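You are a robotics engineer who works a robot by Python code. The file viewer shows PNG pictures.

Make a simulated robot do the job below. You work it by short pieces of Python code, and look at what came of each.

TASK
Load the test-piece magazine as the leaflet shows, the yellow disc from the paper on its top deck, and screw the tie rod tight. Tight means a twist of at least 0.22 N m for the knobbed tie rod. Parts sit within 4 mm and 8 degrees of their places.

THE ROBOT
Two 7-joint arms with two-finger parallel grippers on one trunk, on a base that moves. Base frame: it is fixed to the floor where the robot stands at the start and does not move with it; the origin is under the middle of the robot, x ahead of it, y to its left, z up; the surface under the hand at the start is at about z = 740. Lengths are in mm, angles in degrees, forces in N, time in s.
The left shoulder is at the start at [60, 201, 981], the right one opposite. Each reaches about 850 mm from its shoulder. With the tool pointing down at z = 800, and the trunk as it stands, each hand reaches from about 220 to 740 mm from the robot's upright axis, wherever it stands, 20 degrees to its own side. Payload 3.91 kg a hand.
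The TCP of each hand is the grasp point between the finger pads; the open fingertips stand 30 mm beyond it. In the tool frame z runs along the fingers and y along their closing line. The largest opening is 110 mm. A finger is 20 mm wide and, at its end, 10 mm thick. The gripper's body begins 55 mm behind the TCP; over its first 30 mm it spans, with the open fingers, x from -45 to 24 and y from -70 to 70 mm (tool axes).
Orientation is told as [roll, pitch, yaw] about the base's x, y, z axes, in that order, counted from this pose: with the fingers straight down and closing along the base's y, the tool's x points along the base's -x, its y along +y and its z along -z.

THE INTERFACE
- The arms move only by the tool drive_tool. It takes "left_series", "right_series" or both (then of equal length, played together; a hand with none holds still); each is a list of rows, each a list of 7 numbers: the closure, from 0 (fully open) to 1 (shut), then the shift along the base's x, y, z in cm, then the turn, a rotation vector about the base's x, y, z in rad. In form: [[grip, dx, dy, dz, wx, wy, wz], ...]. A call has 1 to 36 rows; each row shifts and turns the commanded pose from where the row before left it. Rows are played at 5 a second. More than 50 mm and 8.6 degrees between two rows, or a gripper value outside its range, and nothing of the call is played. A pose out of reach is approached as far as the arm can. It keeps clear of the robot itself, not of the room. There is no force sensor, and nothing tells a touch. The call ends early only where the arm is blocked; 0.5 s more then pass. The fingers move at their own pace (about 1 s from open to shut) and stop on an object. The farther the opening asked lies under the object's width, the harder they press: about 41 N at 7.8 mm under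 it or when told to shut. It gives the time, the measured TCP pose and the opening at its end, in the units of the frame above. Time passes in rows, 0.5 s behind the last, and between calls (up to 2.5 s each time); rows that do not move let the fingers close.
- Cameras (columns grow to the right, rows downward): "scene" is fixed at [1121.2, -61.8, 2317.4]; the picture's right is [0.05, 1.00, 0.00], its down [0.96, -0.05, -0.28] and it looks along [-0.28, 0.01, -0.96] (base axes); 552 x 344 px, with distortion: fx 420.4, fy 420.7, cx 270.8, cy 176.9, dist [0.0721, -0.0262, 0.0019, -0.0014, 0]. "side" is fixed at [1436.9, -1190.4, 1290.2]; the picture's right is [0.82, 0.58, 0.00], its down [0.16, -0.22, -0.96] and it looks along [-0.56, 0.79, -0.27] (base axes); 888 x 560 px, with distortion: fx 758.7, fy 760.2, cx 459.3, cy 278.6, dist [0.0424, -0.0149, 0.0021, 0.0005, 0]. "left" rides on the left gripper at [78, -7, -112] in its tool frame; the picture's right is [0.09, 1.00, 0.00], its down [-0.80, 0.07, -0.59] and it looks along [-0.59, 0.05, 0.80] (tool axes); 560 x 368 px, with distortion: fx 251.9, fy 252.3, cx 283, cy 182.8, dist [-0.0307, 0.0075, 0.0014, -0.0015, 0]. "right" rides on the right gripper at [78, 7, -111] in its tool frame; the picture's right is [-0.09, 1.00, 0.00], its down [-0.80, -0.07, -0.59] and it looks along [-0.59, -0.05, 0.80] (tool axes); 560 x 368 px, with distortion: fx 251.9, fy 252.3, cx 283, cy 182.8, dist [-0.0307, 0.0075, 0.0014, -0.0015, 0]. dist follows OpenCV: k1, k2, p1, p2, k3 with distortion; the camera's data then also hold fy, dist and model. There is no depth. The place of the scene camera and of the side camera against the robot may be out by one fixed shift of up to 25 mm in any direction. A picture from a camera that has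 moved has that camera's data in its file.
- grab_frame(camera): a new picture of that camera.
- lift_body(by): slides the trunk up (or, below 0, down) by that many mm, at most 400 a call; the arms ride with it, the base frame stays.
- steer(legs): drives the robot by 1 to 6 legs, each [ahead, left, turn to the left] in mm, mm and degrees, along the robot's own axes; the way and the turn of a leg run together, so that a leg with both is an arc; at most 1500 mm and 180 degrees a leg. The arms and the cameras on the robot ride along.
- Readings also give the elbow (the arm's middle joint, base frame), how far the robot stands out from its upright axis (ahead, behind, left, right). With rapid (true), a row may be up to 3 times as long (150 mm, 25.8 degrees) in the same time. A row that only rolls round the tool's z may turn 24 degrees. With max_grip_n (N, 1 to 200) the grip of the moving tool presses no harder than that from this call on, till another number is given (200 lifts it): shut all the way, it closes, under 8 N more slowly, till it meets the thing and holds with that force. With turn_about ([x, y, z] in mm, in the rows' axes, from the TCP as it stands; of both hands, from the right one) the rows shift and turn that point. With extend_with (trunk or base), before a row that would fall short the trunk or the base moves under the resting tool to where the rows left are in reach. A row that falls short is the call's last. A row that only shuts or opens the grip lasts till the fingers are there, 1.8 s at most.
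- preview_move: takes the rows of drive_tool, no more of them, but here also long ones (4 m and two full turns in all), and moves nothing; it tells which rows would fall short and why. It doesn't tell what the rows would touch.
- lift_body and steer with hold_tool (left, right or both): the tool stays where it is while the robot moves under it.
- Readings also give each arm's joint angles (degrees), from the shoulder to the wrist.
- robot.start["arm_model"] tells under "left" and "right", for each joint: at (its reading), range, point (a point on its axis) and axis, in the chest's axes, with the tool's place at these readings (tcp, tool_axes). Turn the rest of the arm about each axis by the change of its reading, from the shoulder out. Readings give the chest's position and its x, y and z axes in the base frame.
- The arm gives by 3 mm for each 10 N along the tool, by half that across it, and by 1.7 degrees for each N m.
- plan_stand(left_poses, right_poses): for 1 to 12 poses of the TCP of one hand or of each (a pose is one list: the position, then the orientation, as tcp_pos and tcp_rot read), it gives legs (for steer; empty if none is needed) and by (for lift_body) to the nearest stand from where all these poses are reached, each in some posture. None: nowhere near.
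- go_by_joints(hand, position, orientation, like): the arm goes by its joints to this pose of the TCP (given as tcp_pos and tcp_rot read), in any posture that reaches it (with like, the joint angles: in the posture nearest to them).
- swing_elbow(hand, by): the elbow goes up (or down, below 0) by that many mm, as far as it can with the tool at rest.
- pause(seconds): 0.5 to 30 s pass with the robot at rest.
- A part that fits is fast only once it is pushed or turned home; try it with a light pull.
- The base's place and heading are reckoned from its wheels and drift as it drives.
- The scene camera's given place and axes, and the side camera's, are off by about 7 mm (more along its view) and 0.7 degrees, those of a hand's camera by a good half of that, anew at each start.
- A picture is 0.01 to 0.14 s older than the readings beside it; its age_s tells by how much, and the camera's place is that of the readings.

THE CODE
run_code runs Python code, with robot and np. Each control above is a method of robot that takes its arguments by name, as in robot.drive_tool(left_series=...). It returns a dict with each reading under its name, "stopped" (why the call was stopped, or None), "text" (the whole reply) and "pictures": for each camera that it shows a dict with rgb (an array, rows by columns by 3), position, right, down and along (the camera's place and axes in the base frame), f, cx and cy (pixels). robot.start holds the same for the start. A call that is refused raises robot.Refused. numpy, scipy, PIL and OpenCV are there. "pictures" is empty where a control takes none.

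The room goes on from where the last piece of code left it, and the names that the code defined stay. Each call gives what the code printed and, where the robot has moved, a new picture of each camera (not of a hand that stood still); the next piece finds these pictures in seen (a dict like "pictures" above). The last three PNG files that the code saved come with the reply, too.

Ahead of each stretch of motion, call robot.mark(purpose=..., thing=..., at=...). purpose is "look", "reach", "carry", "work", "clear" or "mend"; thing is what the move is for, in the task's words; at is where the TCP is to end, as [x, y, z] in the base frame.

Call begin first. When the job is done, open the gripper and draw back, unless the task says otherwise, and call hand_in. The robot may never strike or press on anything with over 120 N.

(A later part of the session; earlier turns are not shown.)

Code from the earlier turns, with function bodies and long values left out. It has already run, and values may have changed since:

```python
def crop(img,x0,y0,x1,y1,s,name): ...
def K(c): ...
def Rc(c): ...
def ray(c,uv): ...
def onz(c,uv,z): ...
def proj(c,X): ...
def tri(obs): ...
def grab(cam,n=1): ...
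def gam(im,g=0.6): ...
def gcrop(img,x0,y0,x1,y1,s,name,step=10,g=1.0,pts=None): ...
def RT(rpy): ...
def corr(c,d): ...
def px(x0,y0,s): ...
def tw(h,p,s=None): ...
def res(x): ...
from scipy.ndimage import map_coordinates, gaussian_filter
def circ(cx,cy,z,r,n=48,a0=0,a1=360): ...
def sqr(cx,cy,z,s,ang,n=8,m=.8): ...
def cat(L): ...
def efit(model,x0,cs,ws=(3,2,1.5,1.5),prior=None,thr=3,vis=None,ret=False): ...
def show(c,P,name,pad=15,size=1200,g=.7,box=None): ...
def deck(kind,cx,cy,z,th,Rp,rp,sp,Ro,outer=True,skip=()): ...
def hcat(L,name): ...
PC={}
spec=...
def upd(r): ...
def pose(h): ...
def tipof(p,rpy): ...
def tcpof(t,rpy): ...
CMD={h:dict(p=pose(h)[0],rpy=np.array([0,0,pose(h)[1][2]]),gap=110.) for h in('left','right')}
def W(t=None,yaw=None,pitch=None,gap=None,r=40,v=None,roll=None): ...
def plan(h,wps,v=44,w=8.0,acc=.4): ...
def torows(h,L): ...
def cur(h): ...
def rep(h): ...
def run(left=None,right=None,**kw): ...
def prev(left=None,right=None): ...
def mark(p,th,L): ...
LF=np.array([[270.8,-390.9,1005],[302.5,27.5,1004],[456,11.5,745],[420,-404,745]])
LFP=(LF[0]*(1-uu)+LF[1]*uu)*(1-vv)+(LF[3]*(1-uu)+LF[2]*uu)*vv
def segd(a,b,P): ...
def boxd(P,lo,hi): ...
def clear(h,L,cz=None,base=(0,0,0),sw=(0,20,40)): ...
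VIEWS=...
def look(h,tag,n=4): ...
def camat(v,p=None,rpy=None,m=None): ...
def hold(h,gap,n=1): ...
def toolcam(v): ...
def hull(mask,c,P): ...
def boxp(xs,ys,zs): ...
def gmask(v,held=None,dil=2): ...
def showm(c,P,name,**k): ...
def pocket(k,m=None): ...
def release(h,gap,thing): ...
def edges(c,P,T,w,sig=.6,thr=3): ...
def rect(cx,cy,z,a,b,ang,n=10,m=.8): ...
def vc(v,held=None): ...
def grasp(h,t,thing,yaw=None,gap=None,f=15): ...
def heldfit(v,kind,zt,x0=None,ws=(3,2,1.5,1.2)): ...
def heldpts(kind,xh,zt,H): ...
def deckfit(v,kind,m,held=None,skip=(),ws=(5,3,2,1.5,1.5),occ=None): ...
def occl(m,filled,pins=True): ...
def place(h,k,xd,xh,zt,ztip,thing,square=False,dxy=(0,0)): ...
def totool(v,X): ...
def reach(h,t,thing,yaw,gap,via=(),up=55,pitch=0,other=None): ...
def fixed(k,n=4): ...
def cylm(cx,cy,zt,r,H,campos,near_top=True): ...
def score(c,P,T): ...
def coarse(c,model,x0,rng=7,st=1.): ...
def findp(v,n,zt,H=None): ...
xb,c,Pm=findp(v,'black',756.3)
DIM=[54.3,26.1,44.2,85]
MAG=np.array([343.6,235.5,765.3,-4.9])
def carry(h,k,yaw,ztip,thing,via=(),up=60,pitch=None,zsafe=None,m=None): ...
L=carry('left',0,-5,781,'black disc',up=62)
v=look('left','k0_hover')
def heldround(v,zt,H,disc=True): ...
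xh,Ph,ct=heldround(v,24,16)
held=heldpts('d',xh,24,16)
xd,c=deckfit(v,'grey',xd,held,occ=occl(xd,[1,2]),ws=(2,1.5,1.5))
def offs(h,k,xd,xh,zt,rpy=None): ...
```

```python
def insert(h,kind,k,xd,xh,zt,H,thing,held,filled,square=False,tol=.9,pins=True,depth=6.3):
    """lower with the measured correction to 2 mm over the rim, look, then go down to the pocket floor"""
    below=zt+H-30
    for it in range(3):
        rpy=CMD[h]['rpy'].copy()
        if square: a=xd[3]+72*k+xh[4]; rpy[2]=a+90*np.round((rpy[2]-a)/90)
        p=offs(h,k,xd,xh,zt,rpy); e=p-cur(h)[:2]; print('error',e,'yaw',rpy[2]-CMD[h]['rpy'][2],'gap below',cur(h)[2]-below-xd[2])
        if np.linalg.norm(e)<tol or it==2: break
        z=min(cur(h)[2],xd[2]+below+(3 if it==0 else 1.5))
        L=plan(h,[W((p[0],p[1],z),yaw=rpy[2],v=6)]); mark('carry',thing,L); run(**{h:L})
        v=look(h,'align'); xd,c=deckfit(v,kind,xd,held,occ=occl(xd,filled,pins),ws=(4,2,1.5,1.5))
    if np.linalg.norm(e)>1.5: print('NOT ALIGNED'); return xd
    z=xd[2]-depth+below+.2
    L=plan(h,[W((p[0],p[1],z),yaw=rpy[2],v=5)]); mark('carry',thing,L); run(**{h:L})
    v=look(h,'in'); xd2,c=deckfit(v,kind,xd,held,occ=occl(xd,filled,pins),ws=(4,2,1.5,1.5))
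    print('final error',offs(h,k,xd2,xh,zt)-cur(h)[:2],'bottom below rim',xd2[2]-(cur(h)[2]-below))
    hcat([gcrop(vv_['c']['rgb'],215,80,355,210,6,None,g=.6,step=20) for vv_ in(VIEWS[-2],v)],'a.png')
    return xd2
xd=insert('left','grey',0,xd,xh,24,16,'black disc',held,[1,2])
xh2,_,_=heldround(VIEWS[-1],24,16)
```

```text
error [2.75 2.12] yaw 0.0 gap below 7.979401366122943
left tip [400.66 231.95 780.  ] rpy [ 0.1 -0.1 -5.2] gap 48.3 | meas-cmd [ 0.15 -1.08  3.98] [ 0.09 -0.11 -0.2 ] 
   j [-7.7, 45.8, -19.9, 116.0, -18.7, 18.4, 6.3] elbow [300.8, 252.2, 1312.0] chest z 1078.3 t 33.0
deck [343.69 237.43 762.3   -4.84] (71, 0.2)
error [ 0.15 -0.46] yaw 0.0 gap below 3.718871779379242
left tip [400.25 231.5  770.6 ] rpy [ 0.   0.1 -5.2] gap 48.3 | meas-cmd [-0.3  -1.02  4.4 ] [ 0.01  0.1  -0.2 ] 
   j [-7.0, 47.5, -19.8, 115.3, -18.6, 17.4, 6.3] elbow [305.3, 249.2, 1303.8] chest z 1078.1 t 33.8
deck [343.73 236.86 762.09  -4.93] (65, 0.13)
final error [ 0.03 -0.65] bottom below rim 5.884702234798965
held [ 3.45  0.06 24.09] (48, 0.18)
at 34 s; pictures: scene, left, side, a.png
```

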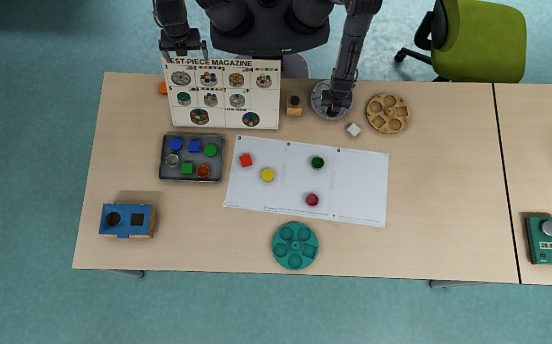

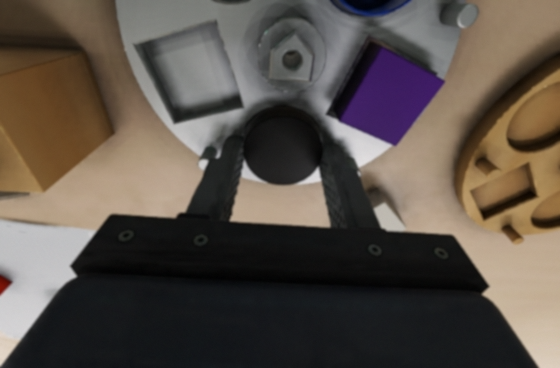

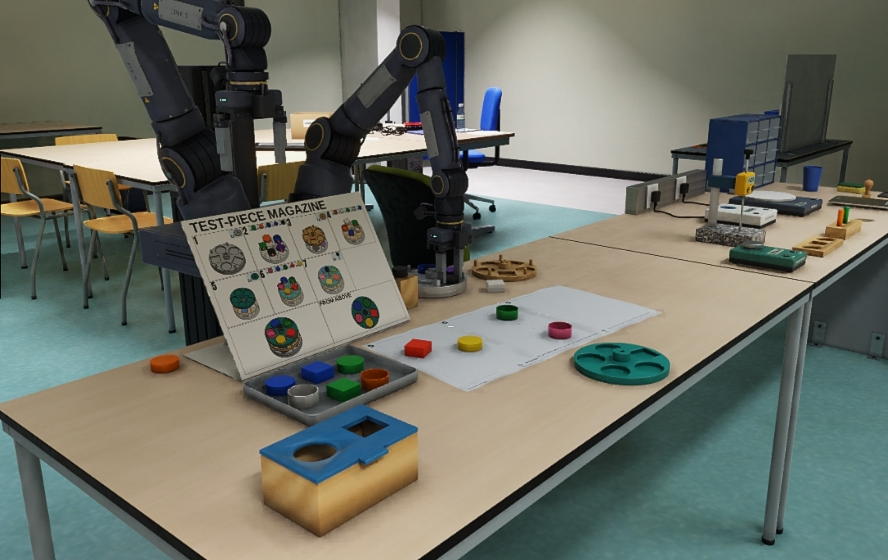

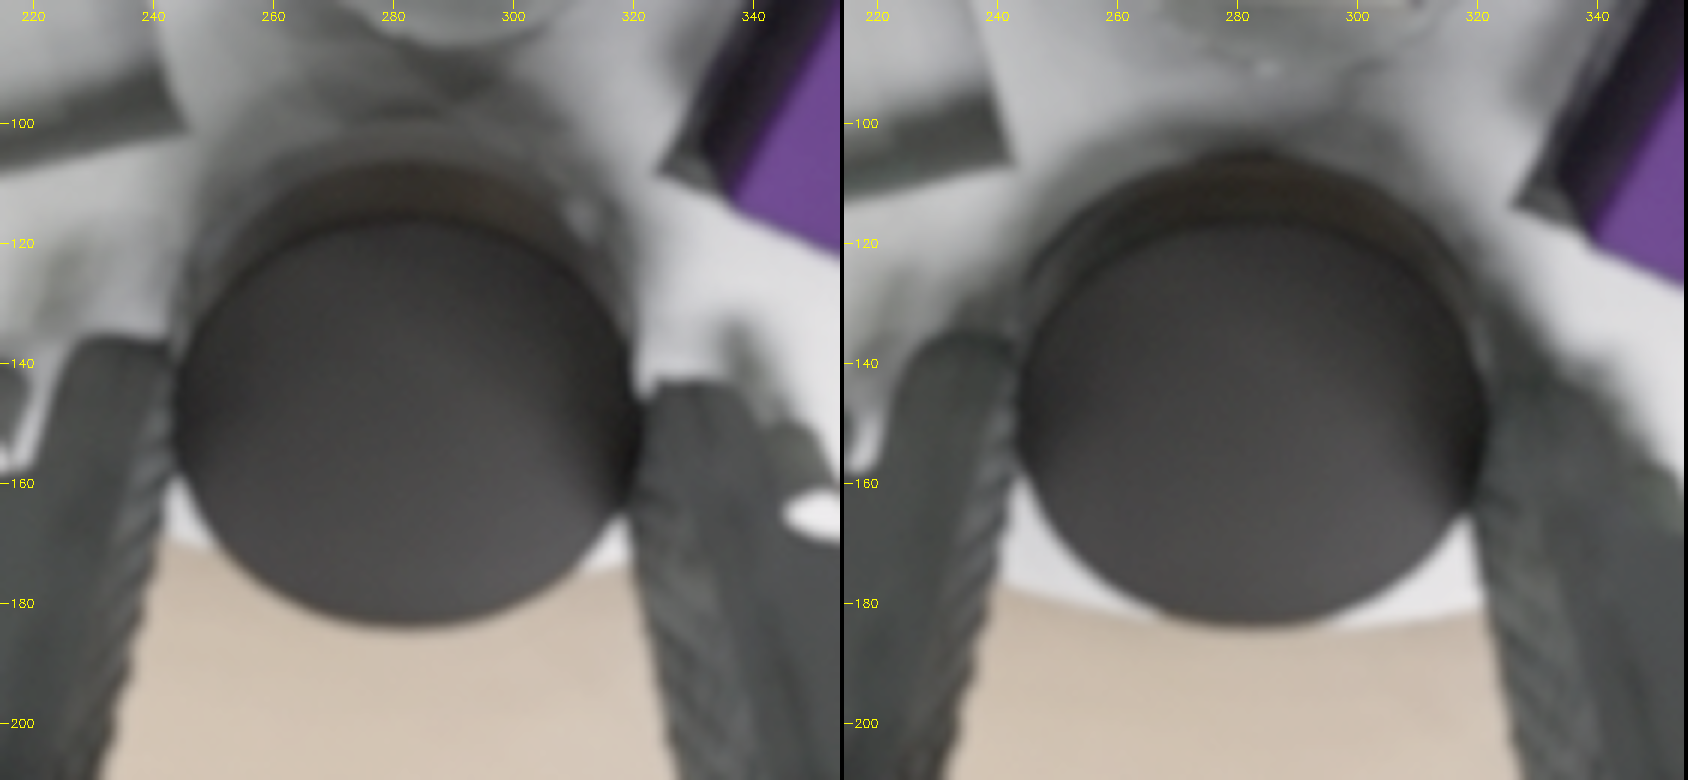

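```python
release('left',55,'black disc')
t0=cur('left')[:3]
Ll=plan('left',[W(t0+[0,0,62],r=30),W((412,435,830),yaw=55,gap=50,r=30),W((414,453.6,800),yaw=60)])
P=[606.3,-349.2]
Lr=plan('right',[W((520,-335,990),yaw=40,gap=70,r=80),W((P[0],P[1],850),yaw=87,gap=52,r=20),W((P[0],P[1],790),v=30)])
clear('left',Ll);clear('right',Lr); mark('reach','green square',Lr)
run(left=Ll,right=Lr)
vw=look('left','wood_hover'); v=look('right','greensq_hover')
xg,c,Pm=findp(v,'greensq',764.5); showm(c,Pm,'a.png',pad=60,size=1000)
xw,c=deckfit(vw,'wood',np.array([414,453.6,752,93.4])); showm(c,deck('wood',*xw,*DIM)[0],'b.png',size=1200)
```

```text
left tip [400.65 233.7  768.1 ] rpy [ 0.   0.1 -5.2] gap 55.7 | meas-cmd [0.1  1.18 1.9 ] [ 0.01  0.1  -0.2 ] 
   j [-6.8, 47.7, -19.7, 115.2, -18.7, 17.2, 6.2] elbow [309.0, 253.0, 1299.5] chest z 1078.0 t 34.6
left leaflet clearance hand 136 (row 1) arm 177 (row 0); shoulder-wrist 345..437; rows 12
right leaflet clearance hand 101 (row 1) arm 81 (row 14); shoulder-wrist 392..569; rows 15
left tip [413.05 452.47 801.5 ] rpy [-0.1  0.  59.9] gap 50.3 | meas-cmd [-1.  -1.1  1.5] [-0.05 -0.09 -0.1 ] 
   j [15.7, 41.2, -28.1, 96.5, 3.5, 33.7, 21.5] elbow [274.6, 344.8, 1293.9] chest z 1078.1 t 39.2
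right tip [ 604.75 -347.54  791.  ] rpy [ 0.3 -0.1 86.7] gap 52.0 | meas-cmd [-1.4  1.6  1. ] [ 0.12  0.29 -0.3 ] 
   j [19.6, 61.7, 7.8, 59.2, -31.2, 57.7, -86.3] elbow [340.7, -346.1, 1193.8] chest z 1078.1 t 39.2
greensq [ 606.62 -352.02   40.16   38.92   -2.62] (45, 0.08)
deck [415.19 459.94 751.58  93.03] (187, 0.41)
at 39 s; pictures: scene, right, left, side, a.png, b.png
```

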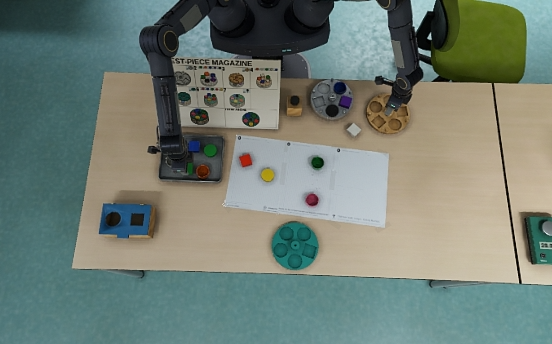

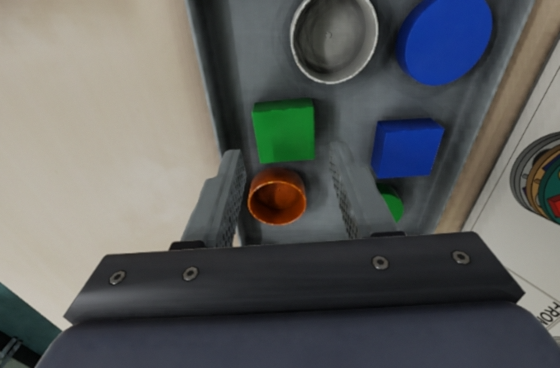

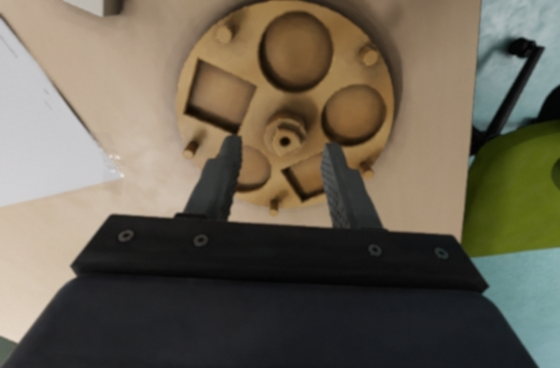

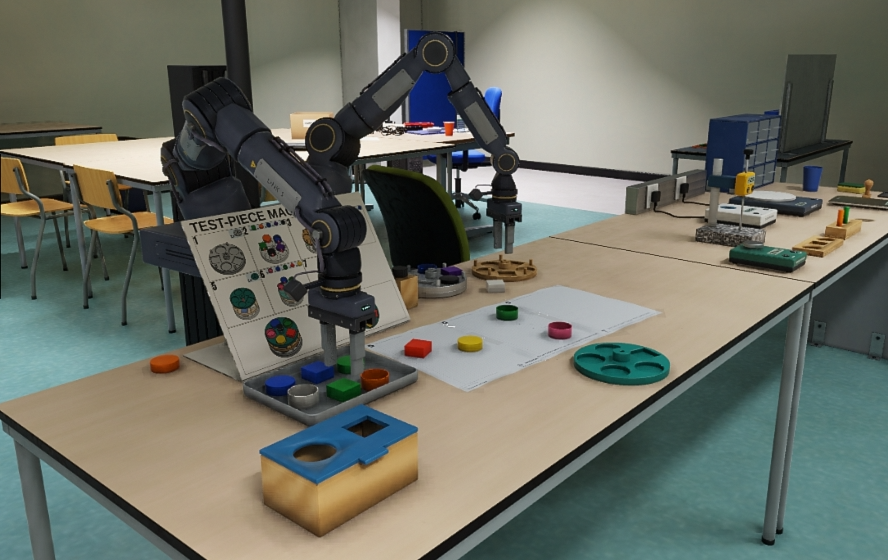

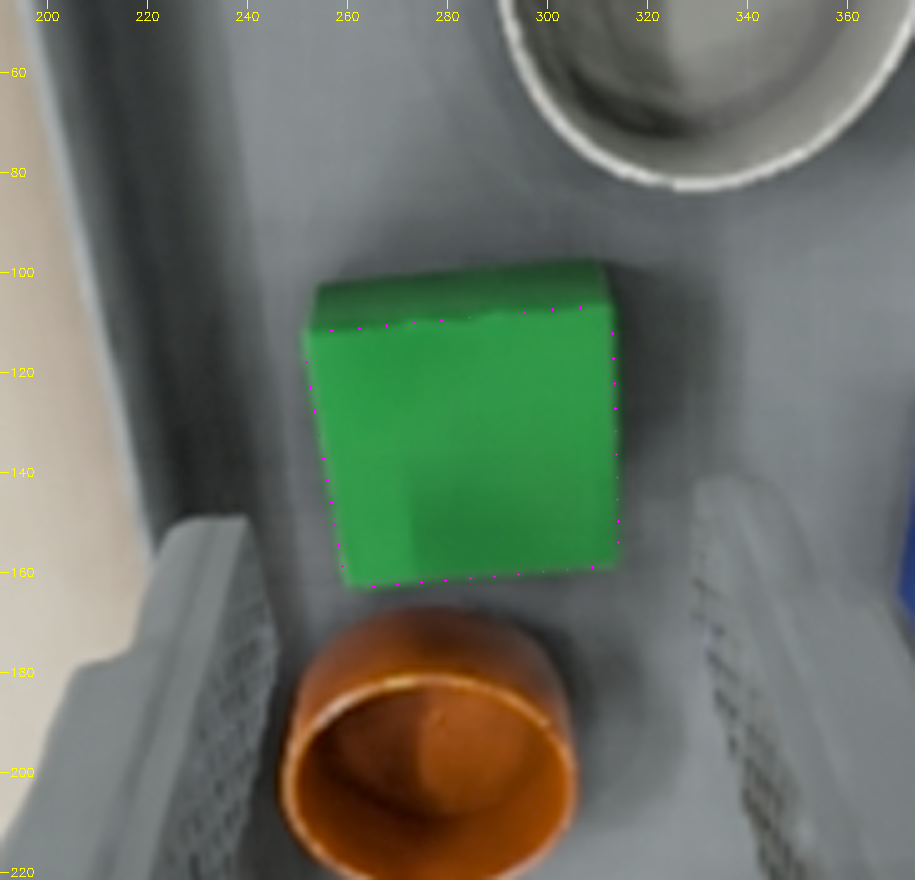

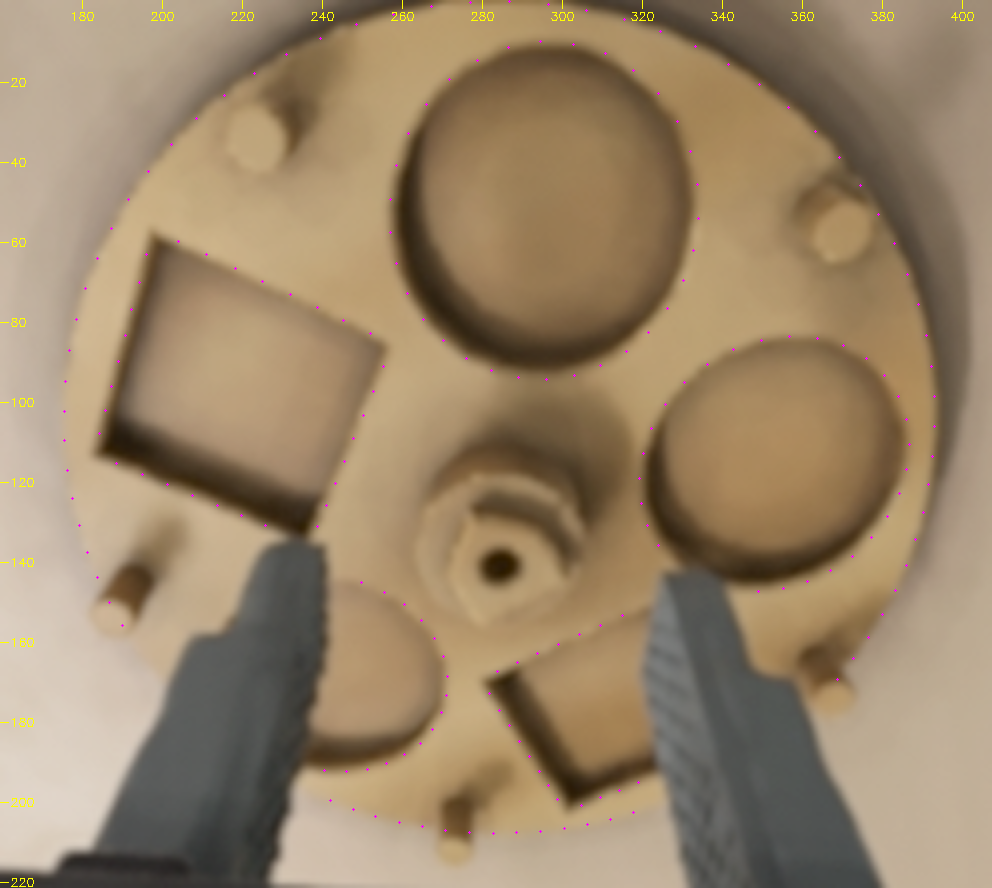

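```python
c=vc(v); print('rim inner',onz(c,[(216.5,130),(208,80)],762),'wall foot',onz(c,[(241,130),(238,80)],744.5))
DIM=[54.4,25.8,43.6,85]
def boxm(cx,cy,zt,a,b,ang,H,campos,n=12):
    P=[];T=[]
    for k in range(4):
        an=np.radians(ang+90*k); u=np.array([np.cos(an),np.sin(an),0]); w=np.array([-u[1],u[0],0]); s1,s2=(a,b) if k%2==0 else (b,a)
        facing=(np.array(campos)-np.array([cx,cy,zt]))@u>s1/2+12
        for t in np.linspace(-.8,.8,n): P.append(np.array([cx,cy,zt-(H if facing else 0)])+u*s1/2+w*t*s2/2); T.append(w)
    return np.array(P),np.array(T)
def heldsq(v,zt,H=20):
    ct=toolcam(v); ct['mask']=gmask(v,dil=0); m=lambda x:boxm(x[0],x[1],zt,x[2],x[3],x[4],-H,ct['position'])
    x0=coarse(ct,m,np.array([0,0,40,40,0.]),rng=5,st=.5); x0[1]=0
    x,q=efit(m,x0,[ct],ws=(2,1.5,1.2,1),prior=[9,.5,1,.5,1]); print('held',x,q); return x,m(x)[0],ct
for vv_ in VIEWS:
    if vv_['tag']=='k1_hover': heldsq(vv_,22)
m=lambda x:boxm(x[0],x[1],764.5,x[2],x[3],x[4],20,c['position']); print(efit(m,[606.6,-352.6,40,40,-2.6],[c],ws=(2,1.5,1),prior=[9,9,1,1,5]))
Lc=None
grasp('right',(606.6,-352.6,754.5),'green square',yaw=87.4,gap=48)
MAGR=np.array([343.2,236.7,765.5,-4.9])
L=carry('right',4,103.1,784,'green square',via=[W((545,-20,880),r=150),W((440,160,875),yaw=103.1,r=70)],up=75,zsafe=850,m=MAGR); prev(right=L)
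run(right=L)
v=look('right','k4_hover'); xh,Ph,ct=heldsq(v,21); held=heldpts('s',xh,21,20)
xd,c=deckfit(v,'grey',MAGR,held,occ=occl(MAGR,[0,1,2]),ws=(7,5,3,2,1.5,1.5))
showm(c,deck('grey',*xd,*DIM)[0],'a.png',size=1400); show(ct,Ph,'b.png',size=700)
```

```text
rim inner [[ 652.15 -362.64  762.  ]
 [ 647.63 -395.3   762.  ]] wall foot [[ 639.69 -352.7   744.5 ]
 [ 633.02 -388.67  744.5 ]]
held [-1.93  0.06 37.85 39.24  0.06] (35, 0.07)
(array([ 606.63, -351.99,   40.15,   38.82,   -2.7 ]), (53, 0.06))
right tip [ 604.9 -350.1  756.2] rpy [ 0.   0.  87.3] gap 40.6 | meas-cmd [-1.7  2.5  1.7] [ 0.   0.  -0.1] 
   j [20.8, 65.5, 7.2, 57.8, -31.9, 54.6, -87.1] elbow [348.1, -352.1, 1171.1] chest z 1078.1 t 41.6
right leaflet clearance hand 54 (row 18) arm 69 (row 0); shoulder-wrist 485..573; rows 21
right 21 rows: every row is in reach
right tip [354.89 184.35 782.8 ] rpy [  0.   -0.1 103. ] gap 40.6 | meas-cmd [-0.63  0.58 -1.2 ] [ 0.1   0.02 -0.1 ] 
   j [-42.7, 73.4, 9.4, 83.4, -33.7, 43.7, -27.7] elbow [298.7, -27.7, 1244.5] chest z 1078.0 t 46.2
held [-1.31  0.03 38.52 39.95  0.11] (34, 0.09)
deck [343.26 236.57 767.26  -4.31] (70, 0.27)
at 46 s; pictures: scene, right, side, a.png, b.png
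```

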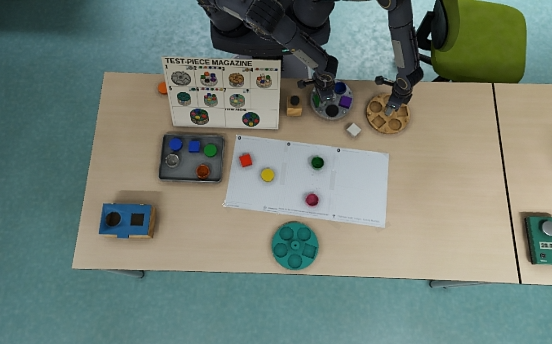

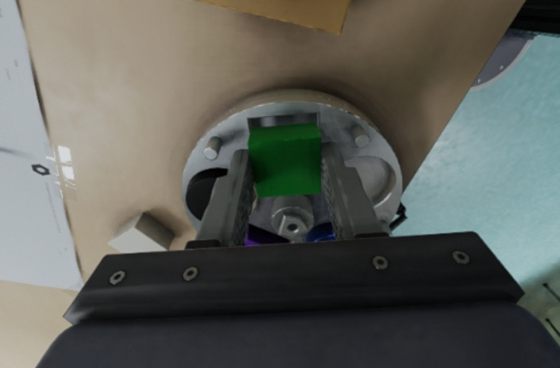

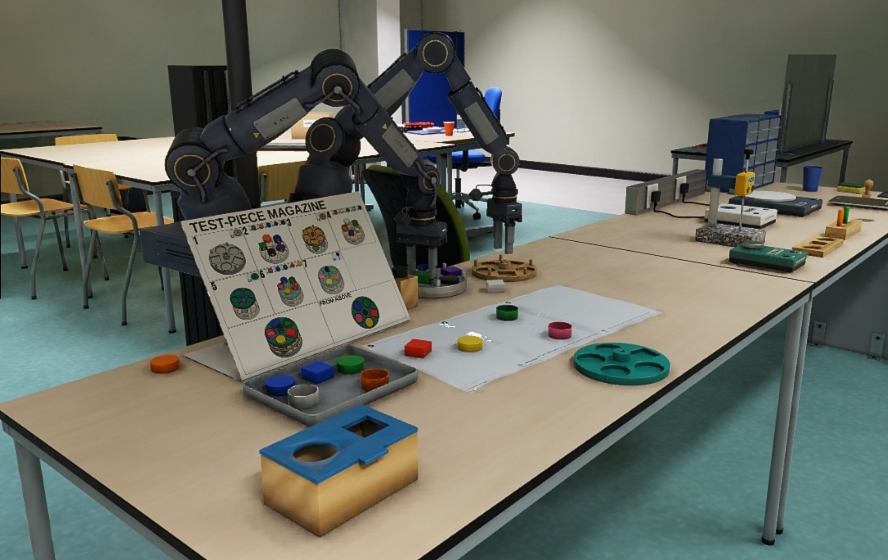

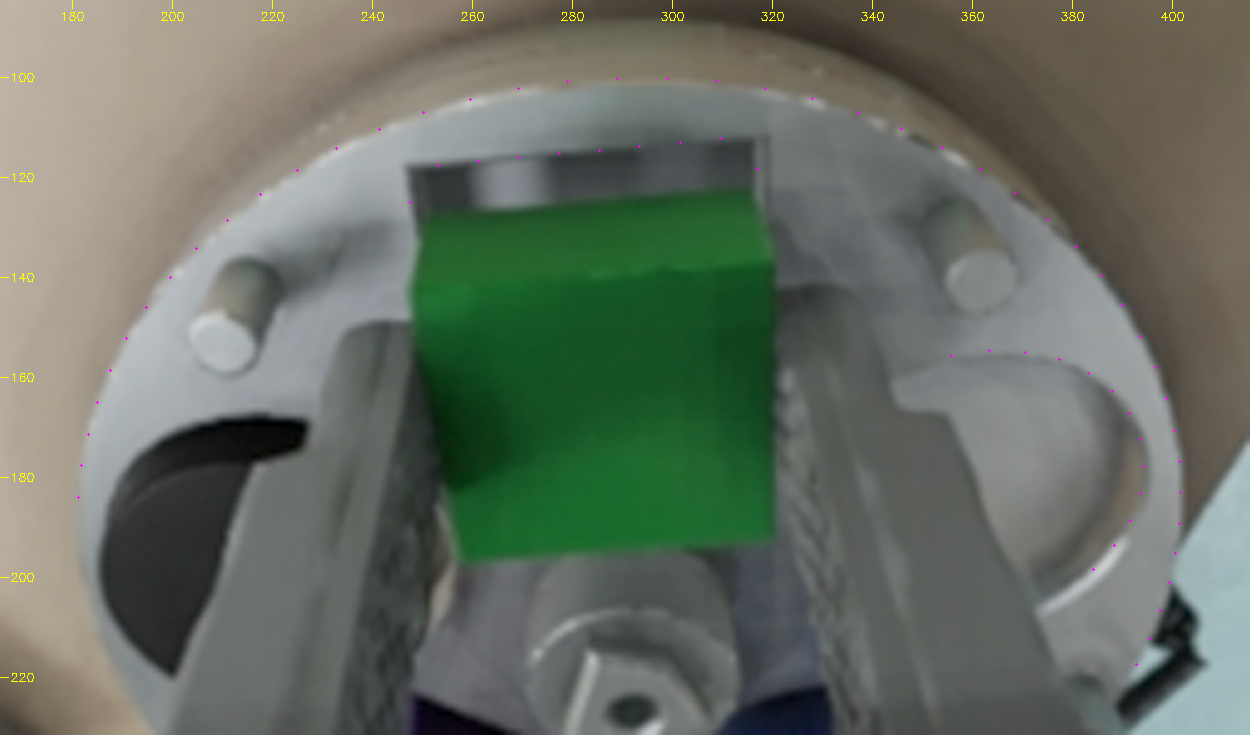

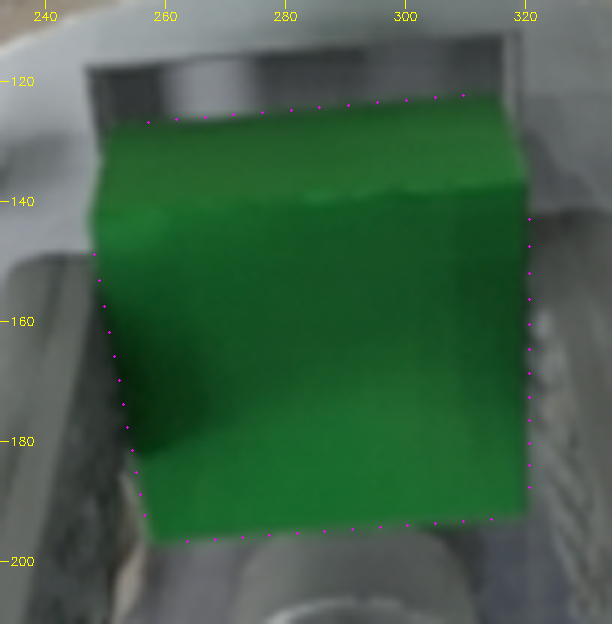

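```python
c=camat(v); X=onz(c,[(247.3,117.5),(319.2,112)],xd[2]); print(totool(v,X), totool(v,np.r_[pocket(4,xd),xd[2]]))
ct=toolcam(v); print(onz(ct,[(250,128),(316,122.5)],41),onz(ct,[(247.6,143),(320.7,137),(257.7,197),(320.6,192.5)],21))
```

```text
[[ 22.22 -21.93  46.74]
 [ 21.7   22.42  46.74]] [ 0.14 -0.59 46.74]
[[ 17.66 -20.42  41.  ]
 [ 17.54  19.76  41.  ]] [[ 17.77 -19.68  21.  ]
 [ 17.71  20.05  21.  ]
 [-20.45 -19.87  21.  ]
 [-20.55  19.9   21.  ]]
at 46 s; pictures: none, as the robot has not moved
```

```python
xh[1]=-.55; xh[4]=0.1
xd=insert('right','grey',4,xd,xh,21,20,'green square',held,[0,1,2],square=True)
xh2,_,_=heldsq(VIEWS[-1],21)
```

```text
error [ 0.39 -1.4 ] yaw 0.6929617406153454 gap below 5.741556179891063
right tip [355.95 183.09 781.4 ] rpy [  0.1   0.  103.5] gap 40.6 | meas-cmd [0.08 0.79 0.14] [-0.02  0.1  -0.29] 
   j [-42.5, 73.6, 9.5, 83.3, -33.8, 43.8, -28.2] elbow [299.1, -29.2, 1241.3] chest z 1078.0 t 46.9
deck [342.97 235.45 765.69  -4.22] (69, 0.28)
error [-0.21 -1.1 ] yaw 0.08421507548666796 gap below 4.567472539959908
right tip [354.85 181.19 779.  ] rpy [  0.1   0.  103.5] gap 40.6 | meas-cmd [-0.81 -0.01  0.81] [-0.02  0.1  -0.38] 
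   j [-42.5, 73.8, 9.3, 83.5, -34.0, 43.3, -28.1] elbow [299.3, -30.2, 1244.9] chest z 1078.0 t 47.3
deck [343.51 235.66 765.41  -4.26] (67, 0.19)
error [0.49 0.21] yaw -0.04120515011396719 gap below 1.7848386019978761
right tip [354.85 182.29 772.  ] rpy [  0.1   0.  103.5] gap 40.6 | meas-cmd [-1.3   0.89  1.69] [-0.02  0.1  -0.34] 
   j [-42.6, 74.8, 9.1, 83.1, -34.2, 42.7, -27.9] elbow [300.9, -25.6, 1240.3] chest z 1078.0 t 48.1
deck [344.01 234.73 764.67  -4.21] (63, 0.23)
final error [ 0.56 -0.92] bottom below rim 5.362708958823646
held [-0.55  0.01 39.94 40.    0.12] (36, 0.07)
at 48 s; pictures: scene, right, side, a.png
```

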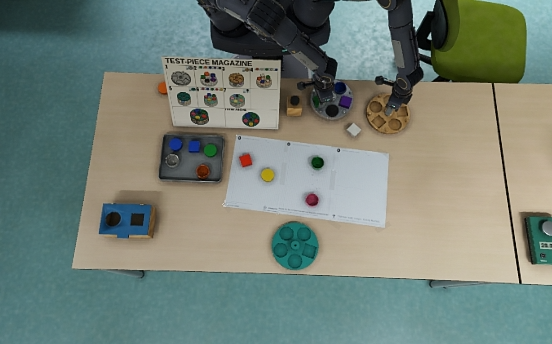

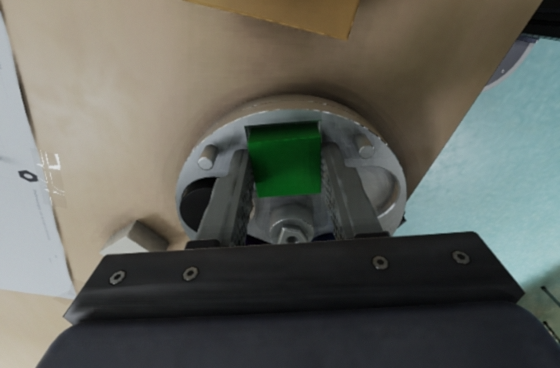

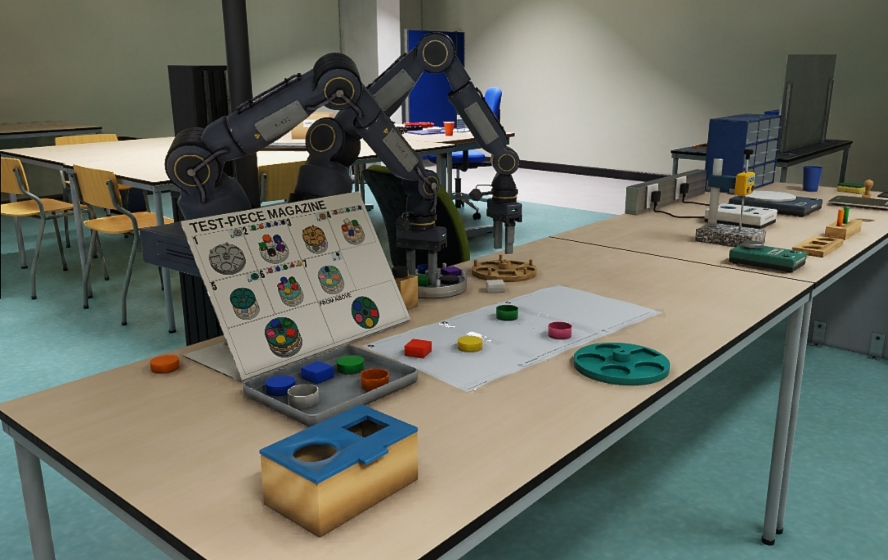

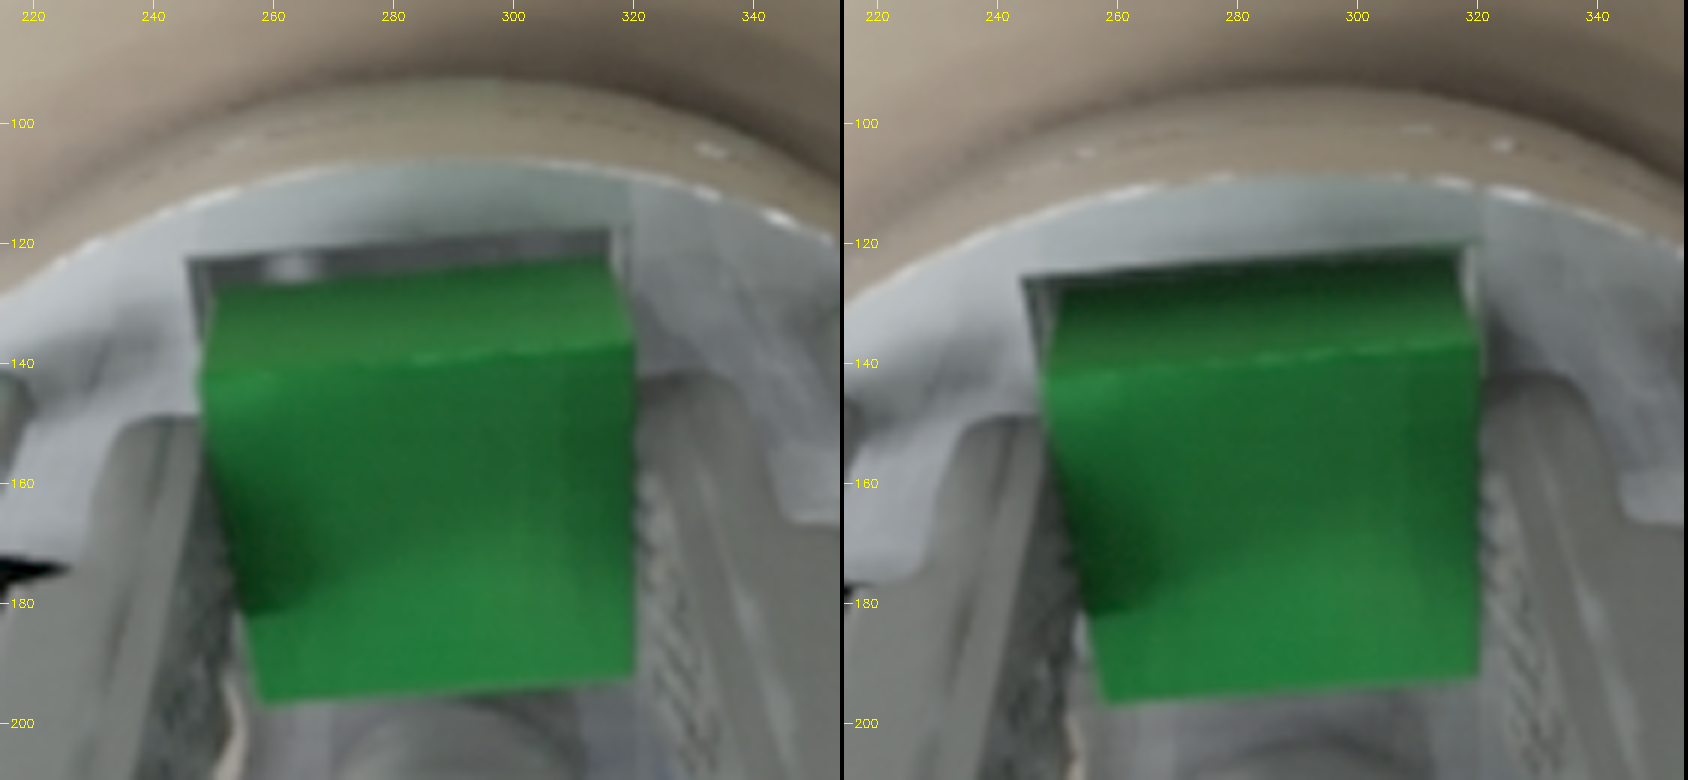

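```python
def v2t(v,P):
    rpy=v['cmd']['rpy']; Rv=RT([0,0,rpy[2]]); R=RT(rpy)
    return (np.array(P,float)-[0,0,30])@Rv.T@R+[0,0,30]
def vcam(v):
    rpy=v['cmd']['rpy']; A=RT([0,0,rpy[2]]).T@RT(rpy); c=toolcam(v)
    c['position']=A@(c['position']-[0,0,30])+[0,0,30]; c['right'],c['down'],c['along']=Rc(c)@A.T; c['mask']=gmask(v,dil=0); return c
def vc(v,held=None):
    c=camat(v); c['mask']=gmask(v,None if held is None else v2t(v,held)); return c
def heldround(v,zt,H,disc=True):
    ct=vcam(v); m=lambda x:cylm(x[0],x[1],zt,x[2],-H,ct['position'],disc)
    x0=coarse(ct,m,np.array([0,0,v['gap']/2-.2]),rng=5,st=.5); x0[1]=np.clip(x0[1],-.5,.5)
    x,q=efit(m,x0,[ct],ws=(1.5,1.2,1,1),prior=[9,.5,.3]); print('held',x,q); return x,m(x)[0],ct
def offs(h,k,xd,xh,zt,rpy=None):
    rpy=CMD[h]['rpy'] if rpy is None else rpy
    return pocket(k,xd)-(RT([0,0,rpy[2]])@np.array([xh[0],xh[1],0]))[:2]
release('right',48,'green square')
LF[:,1]*=1.008; LFP[:,1]*=1.008
t0=cur('right')[:3]
L=plan('right',[W(t0+[0,0,85],r=35),W((470,165,870),r=70),W((570,-150,870),yaw=90,gap=64,r=150),W((520,-500,865),pitch=-12,r=110),W((253,-475,835),r=35),W((253.4,-450,785),v=25)])
clear('right',L,sw=(0,20,40,55)); prev(right=L)
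Lt=plan('right',[W((253,-443,749),yaw=90,pitch=-12,gap=60)]); clear('right',Lt[-1:],sw=(0,20,40,55))
```

```text
right tip [354.3  181.48 771.6 ] rpy [  0.2   0.  103.5] gap 47.5 | meas-cmd [-1.8   0.09  1.29] [-0.05  0.19 -0.34] 
   j [-42.5, 74.9, 9.1, 83.0, -34.2, 42.7, -27.9] elbow [300.0, -23.3, 1239.6] chest z 1078.0 t 48.7
right leaflet clearance hand 24 (row 28) arm 54 (row 0); shoulder-wrist 361..541; rows 29
right 29 rows: every row is in reach
right leaflet clearance hand 25 (row 0) arm 45 (row 0); shoulder-wrist 363..363; rows 1
at 49 s; pictures: scene, right, side
```

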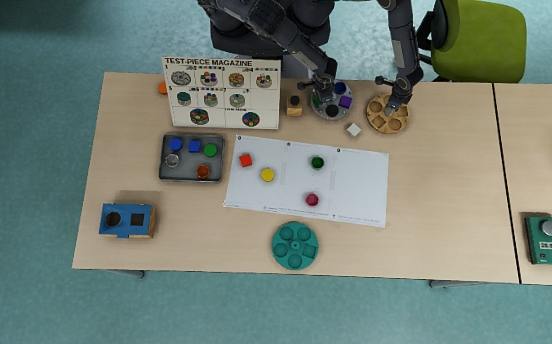

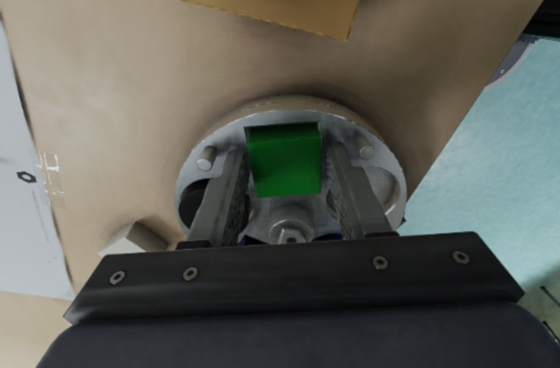

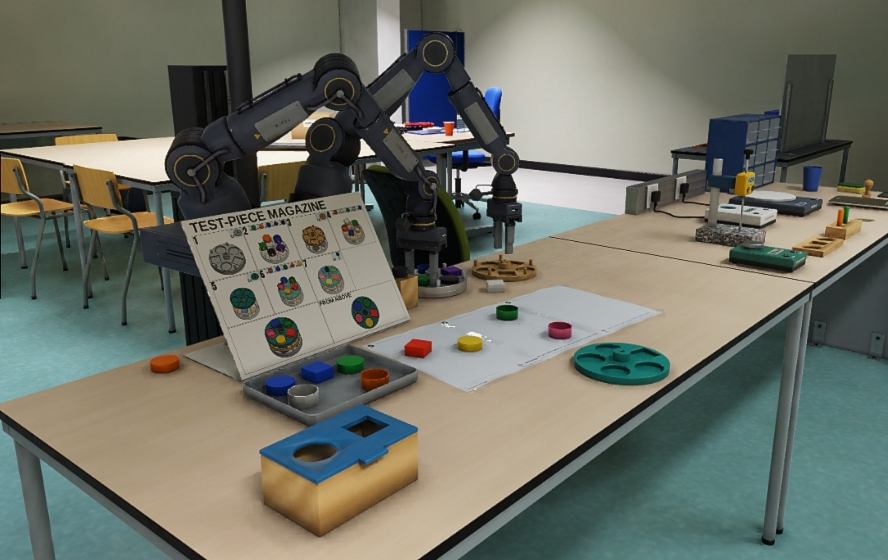

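```python
L=plan('right',[W(t0+[0,0,85],r=35),W((470,165,870),r=70),W((570,-150,870),yaw=90,gap=64,r=150),W((520,-505,865),pitch=-13,r=110),W((253,-482,832),r=35),W((253.4,-454,785),v=25)])
clear('right',L,sw=(0,20,40,55)); mark('reach','orange disc',L); run(right=L)
v=look('right','orange_hover'); PC['orange'][1]=-443
xo,c,Pm=findp(v,'orange',756.3); showm(c,Pm,'a.png',pad=50,size=900)
sdn=fixed('side'); gcrop(sdn['rgb'],60,120,260,400,4,'b.png',g=.7,step=20)
scn=fixed('scene'); gcrop(scn['rgb'],110,0,230,130,8,'c.png',g=.7,step=20)
```

```text
right leaflet clearance hand 29 (row 28) arm 54 (row 0); shoulder-wrist 367..545; rows 29
right tip [ 250.83 -452.5   784.53] rpy [  0.  -12.7  89.7] gap 63.3 | meas-cmd [-2.6   1.65 -0.43] [-0.3  0.  -0.3] 
   j [68.6, 31.2, 12.8, 112.2, -19.6, 32.4, -131.5] elbow [120.2, -455.3, 1296.5] chest z 1079.7 t 54.9
orange [ 252.72 -443.11   23.98] (71, 0.14)
at 55 s; pictures: scene, right, side, a.png, b.png, c.png
```

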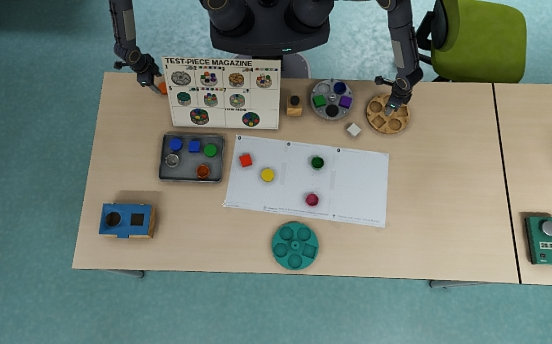

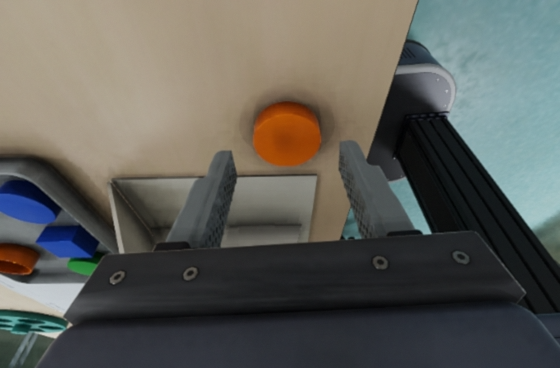

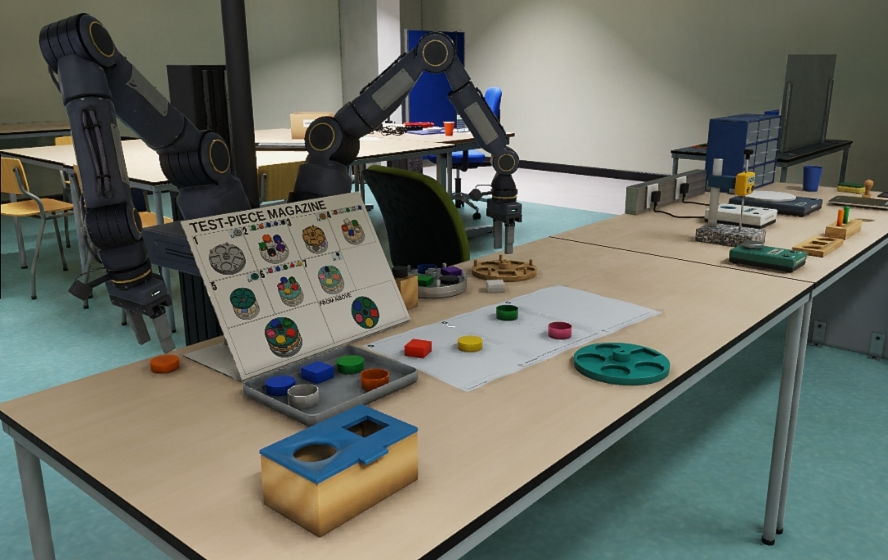

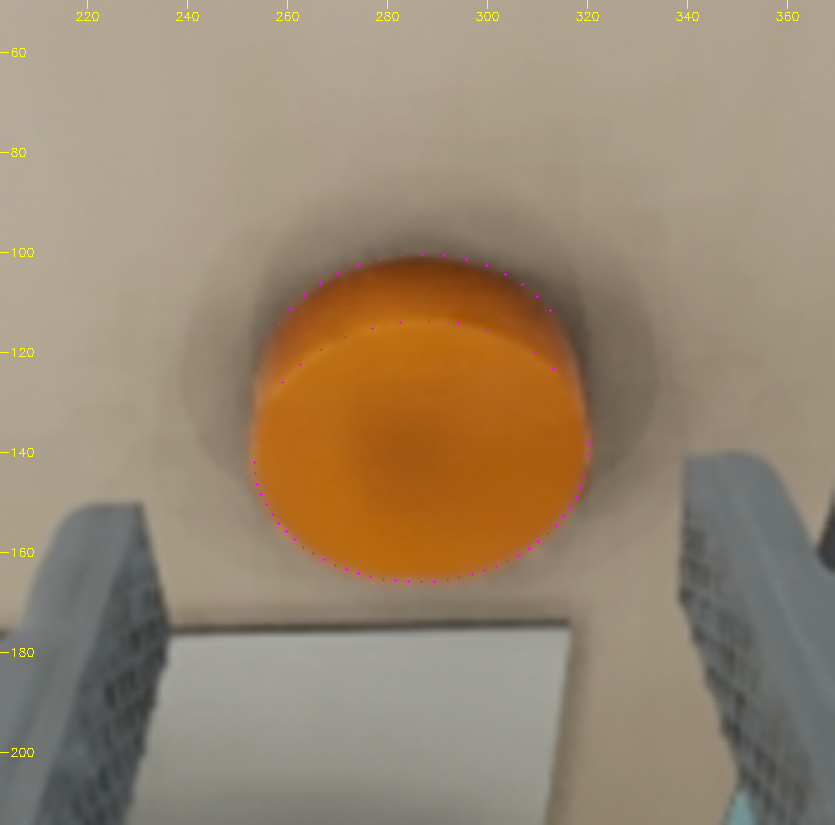

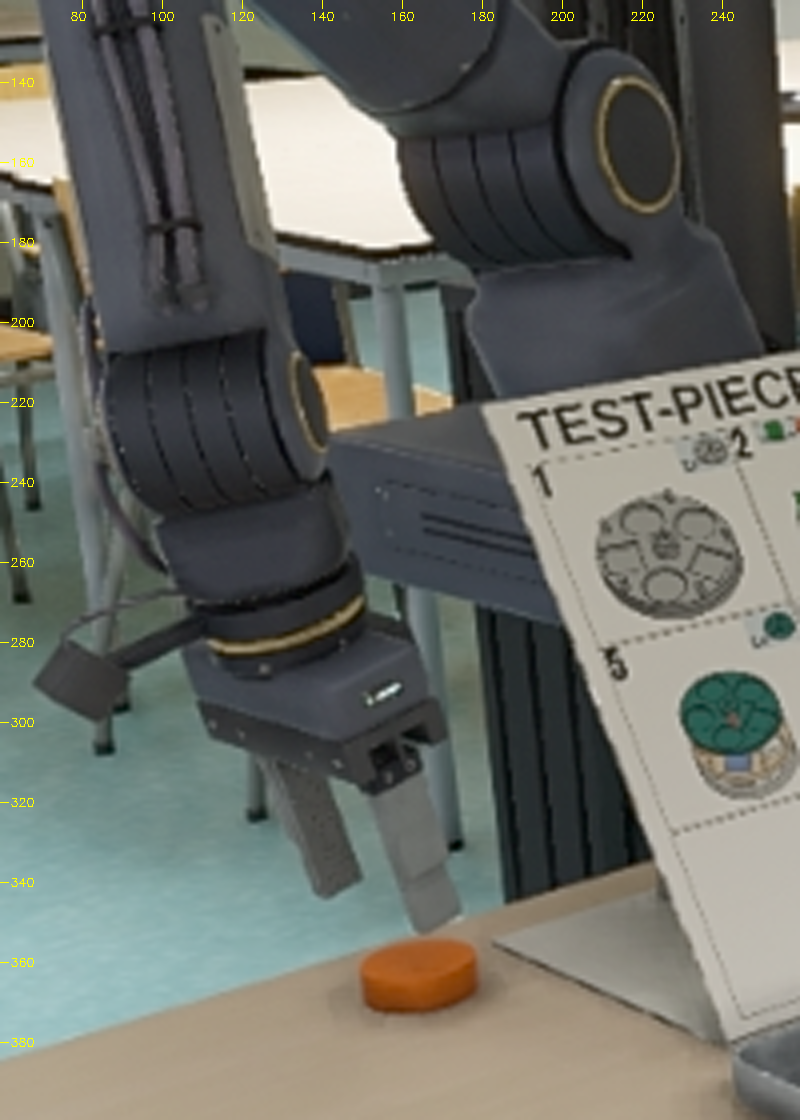

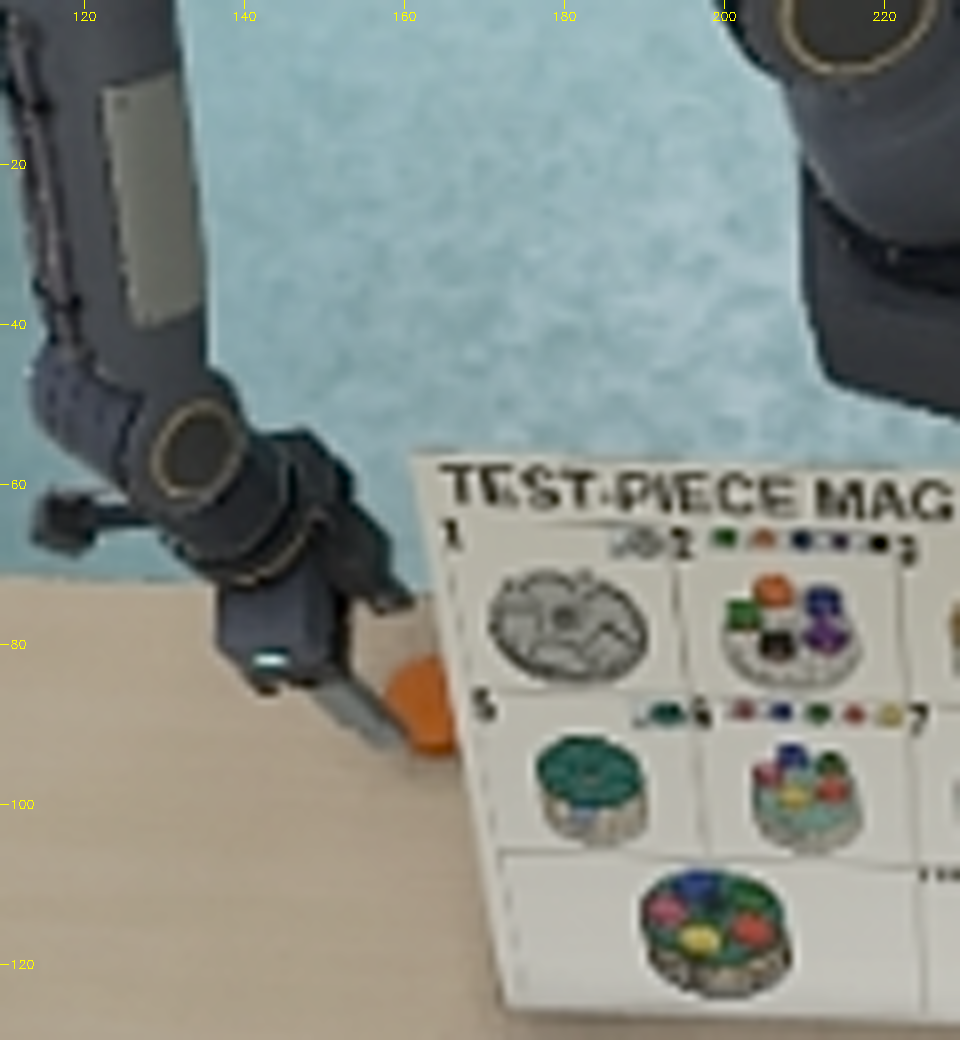

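```python
grasp('right',(xo[0],xo[1],749.3),'orange disc',gap=60)
t0=cur('right')[:3]; MAGR=np.array([343.4,235.6,765.5,-4.5]); pk=pocket(3,MAGR)
L=plan('right',[W(t0+[0,-35,75],r=40),W((520,-510,860),r=110),W((575,-130,865),yaw=150,r=150),W((450,185,865),yaw=200,r=80),W(np.r_[pk,835],yaw=211.5,r=22),W(np.r_[pk,782],v=22)])
clear('right',L,sw=(0,20,40)); prev(right=L); mark('carry','orange disc',L); run(right=L)
v=look('right','k3_hover'); xh,Ph,ct=heldround(v,23.5,16); held=heldpts('d',xh,23.5,16)
xd,c=deckfit(v,'grey',MAGR,held,occ=occl(MAGR,[0,1,2,4]),ws=(7,5,3,2,1.5,1.5))
showm(c,deck('grey',*xd,*DIM)[0],'a.png',size=1400,box=(130,0,440,230)); show(ct,Ph,'b.png',size=700); print(offs('right',3,xd,xh,23.5)-cur('right')[:2])
```

```text
right tip [ 250.   -441.9   749.26] rpy [  0.2 -12.9  90. ] gap 48.5 | meas-cmd [-2.62  1.26 -0.03] [-0.1   0.19  0.04] 
   j [66.6, 36.7, 10.3, 112.2, -22.2, 27.0, -129.2] elbow [139.9, -467.3, 1271.2] chest z 1079.8 t 57.7
right leaflet clearance hand 29 (row 0) arm 53 (row 0); shoulder-wrist 368..578; rows 31
right 31 rows: every row is in reach
right tip [297.63 208.2  783.48] rpy [   0.1  -13.1 -148.5] gap 48.5 | meas-cmd [0.63 1.1  1.47] [-0.14  0.03  0.02] 
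   j [-34.9, 84.6, 31.7, 73.1, -45.9, 66.2, -127.8] elbow [335.4, -33.9, 1175.2] chest z 1078.3 t 65.1
held [ 1.4  -0.26 23.64] (59, 0.17)
deck [341.32 235.91 766.    -4.88] (30, 0.15)
[-3.32 -0.34]
at 65 s; pictures: scene, right, side, a.png, b.png
```

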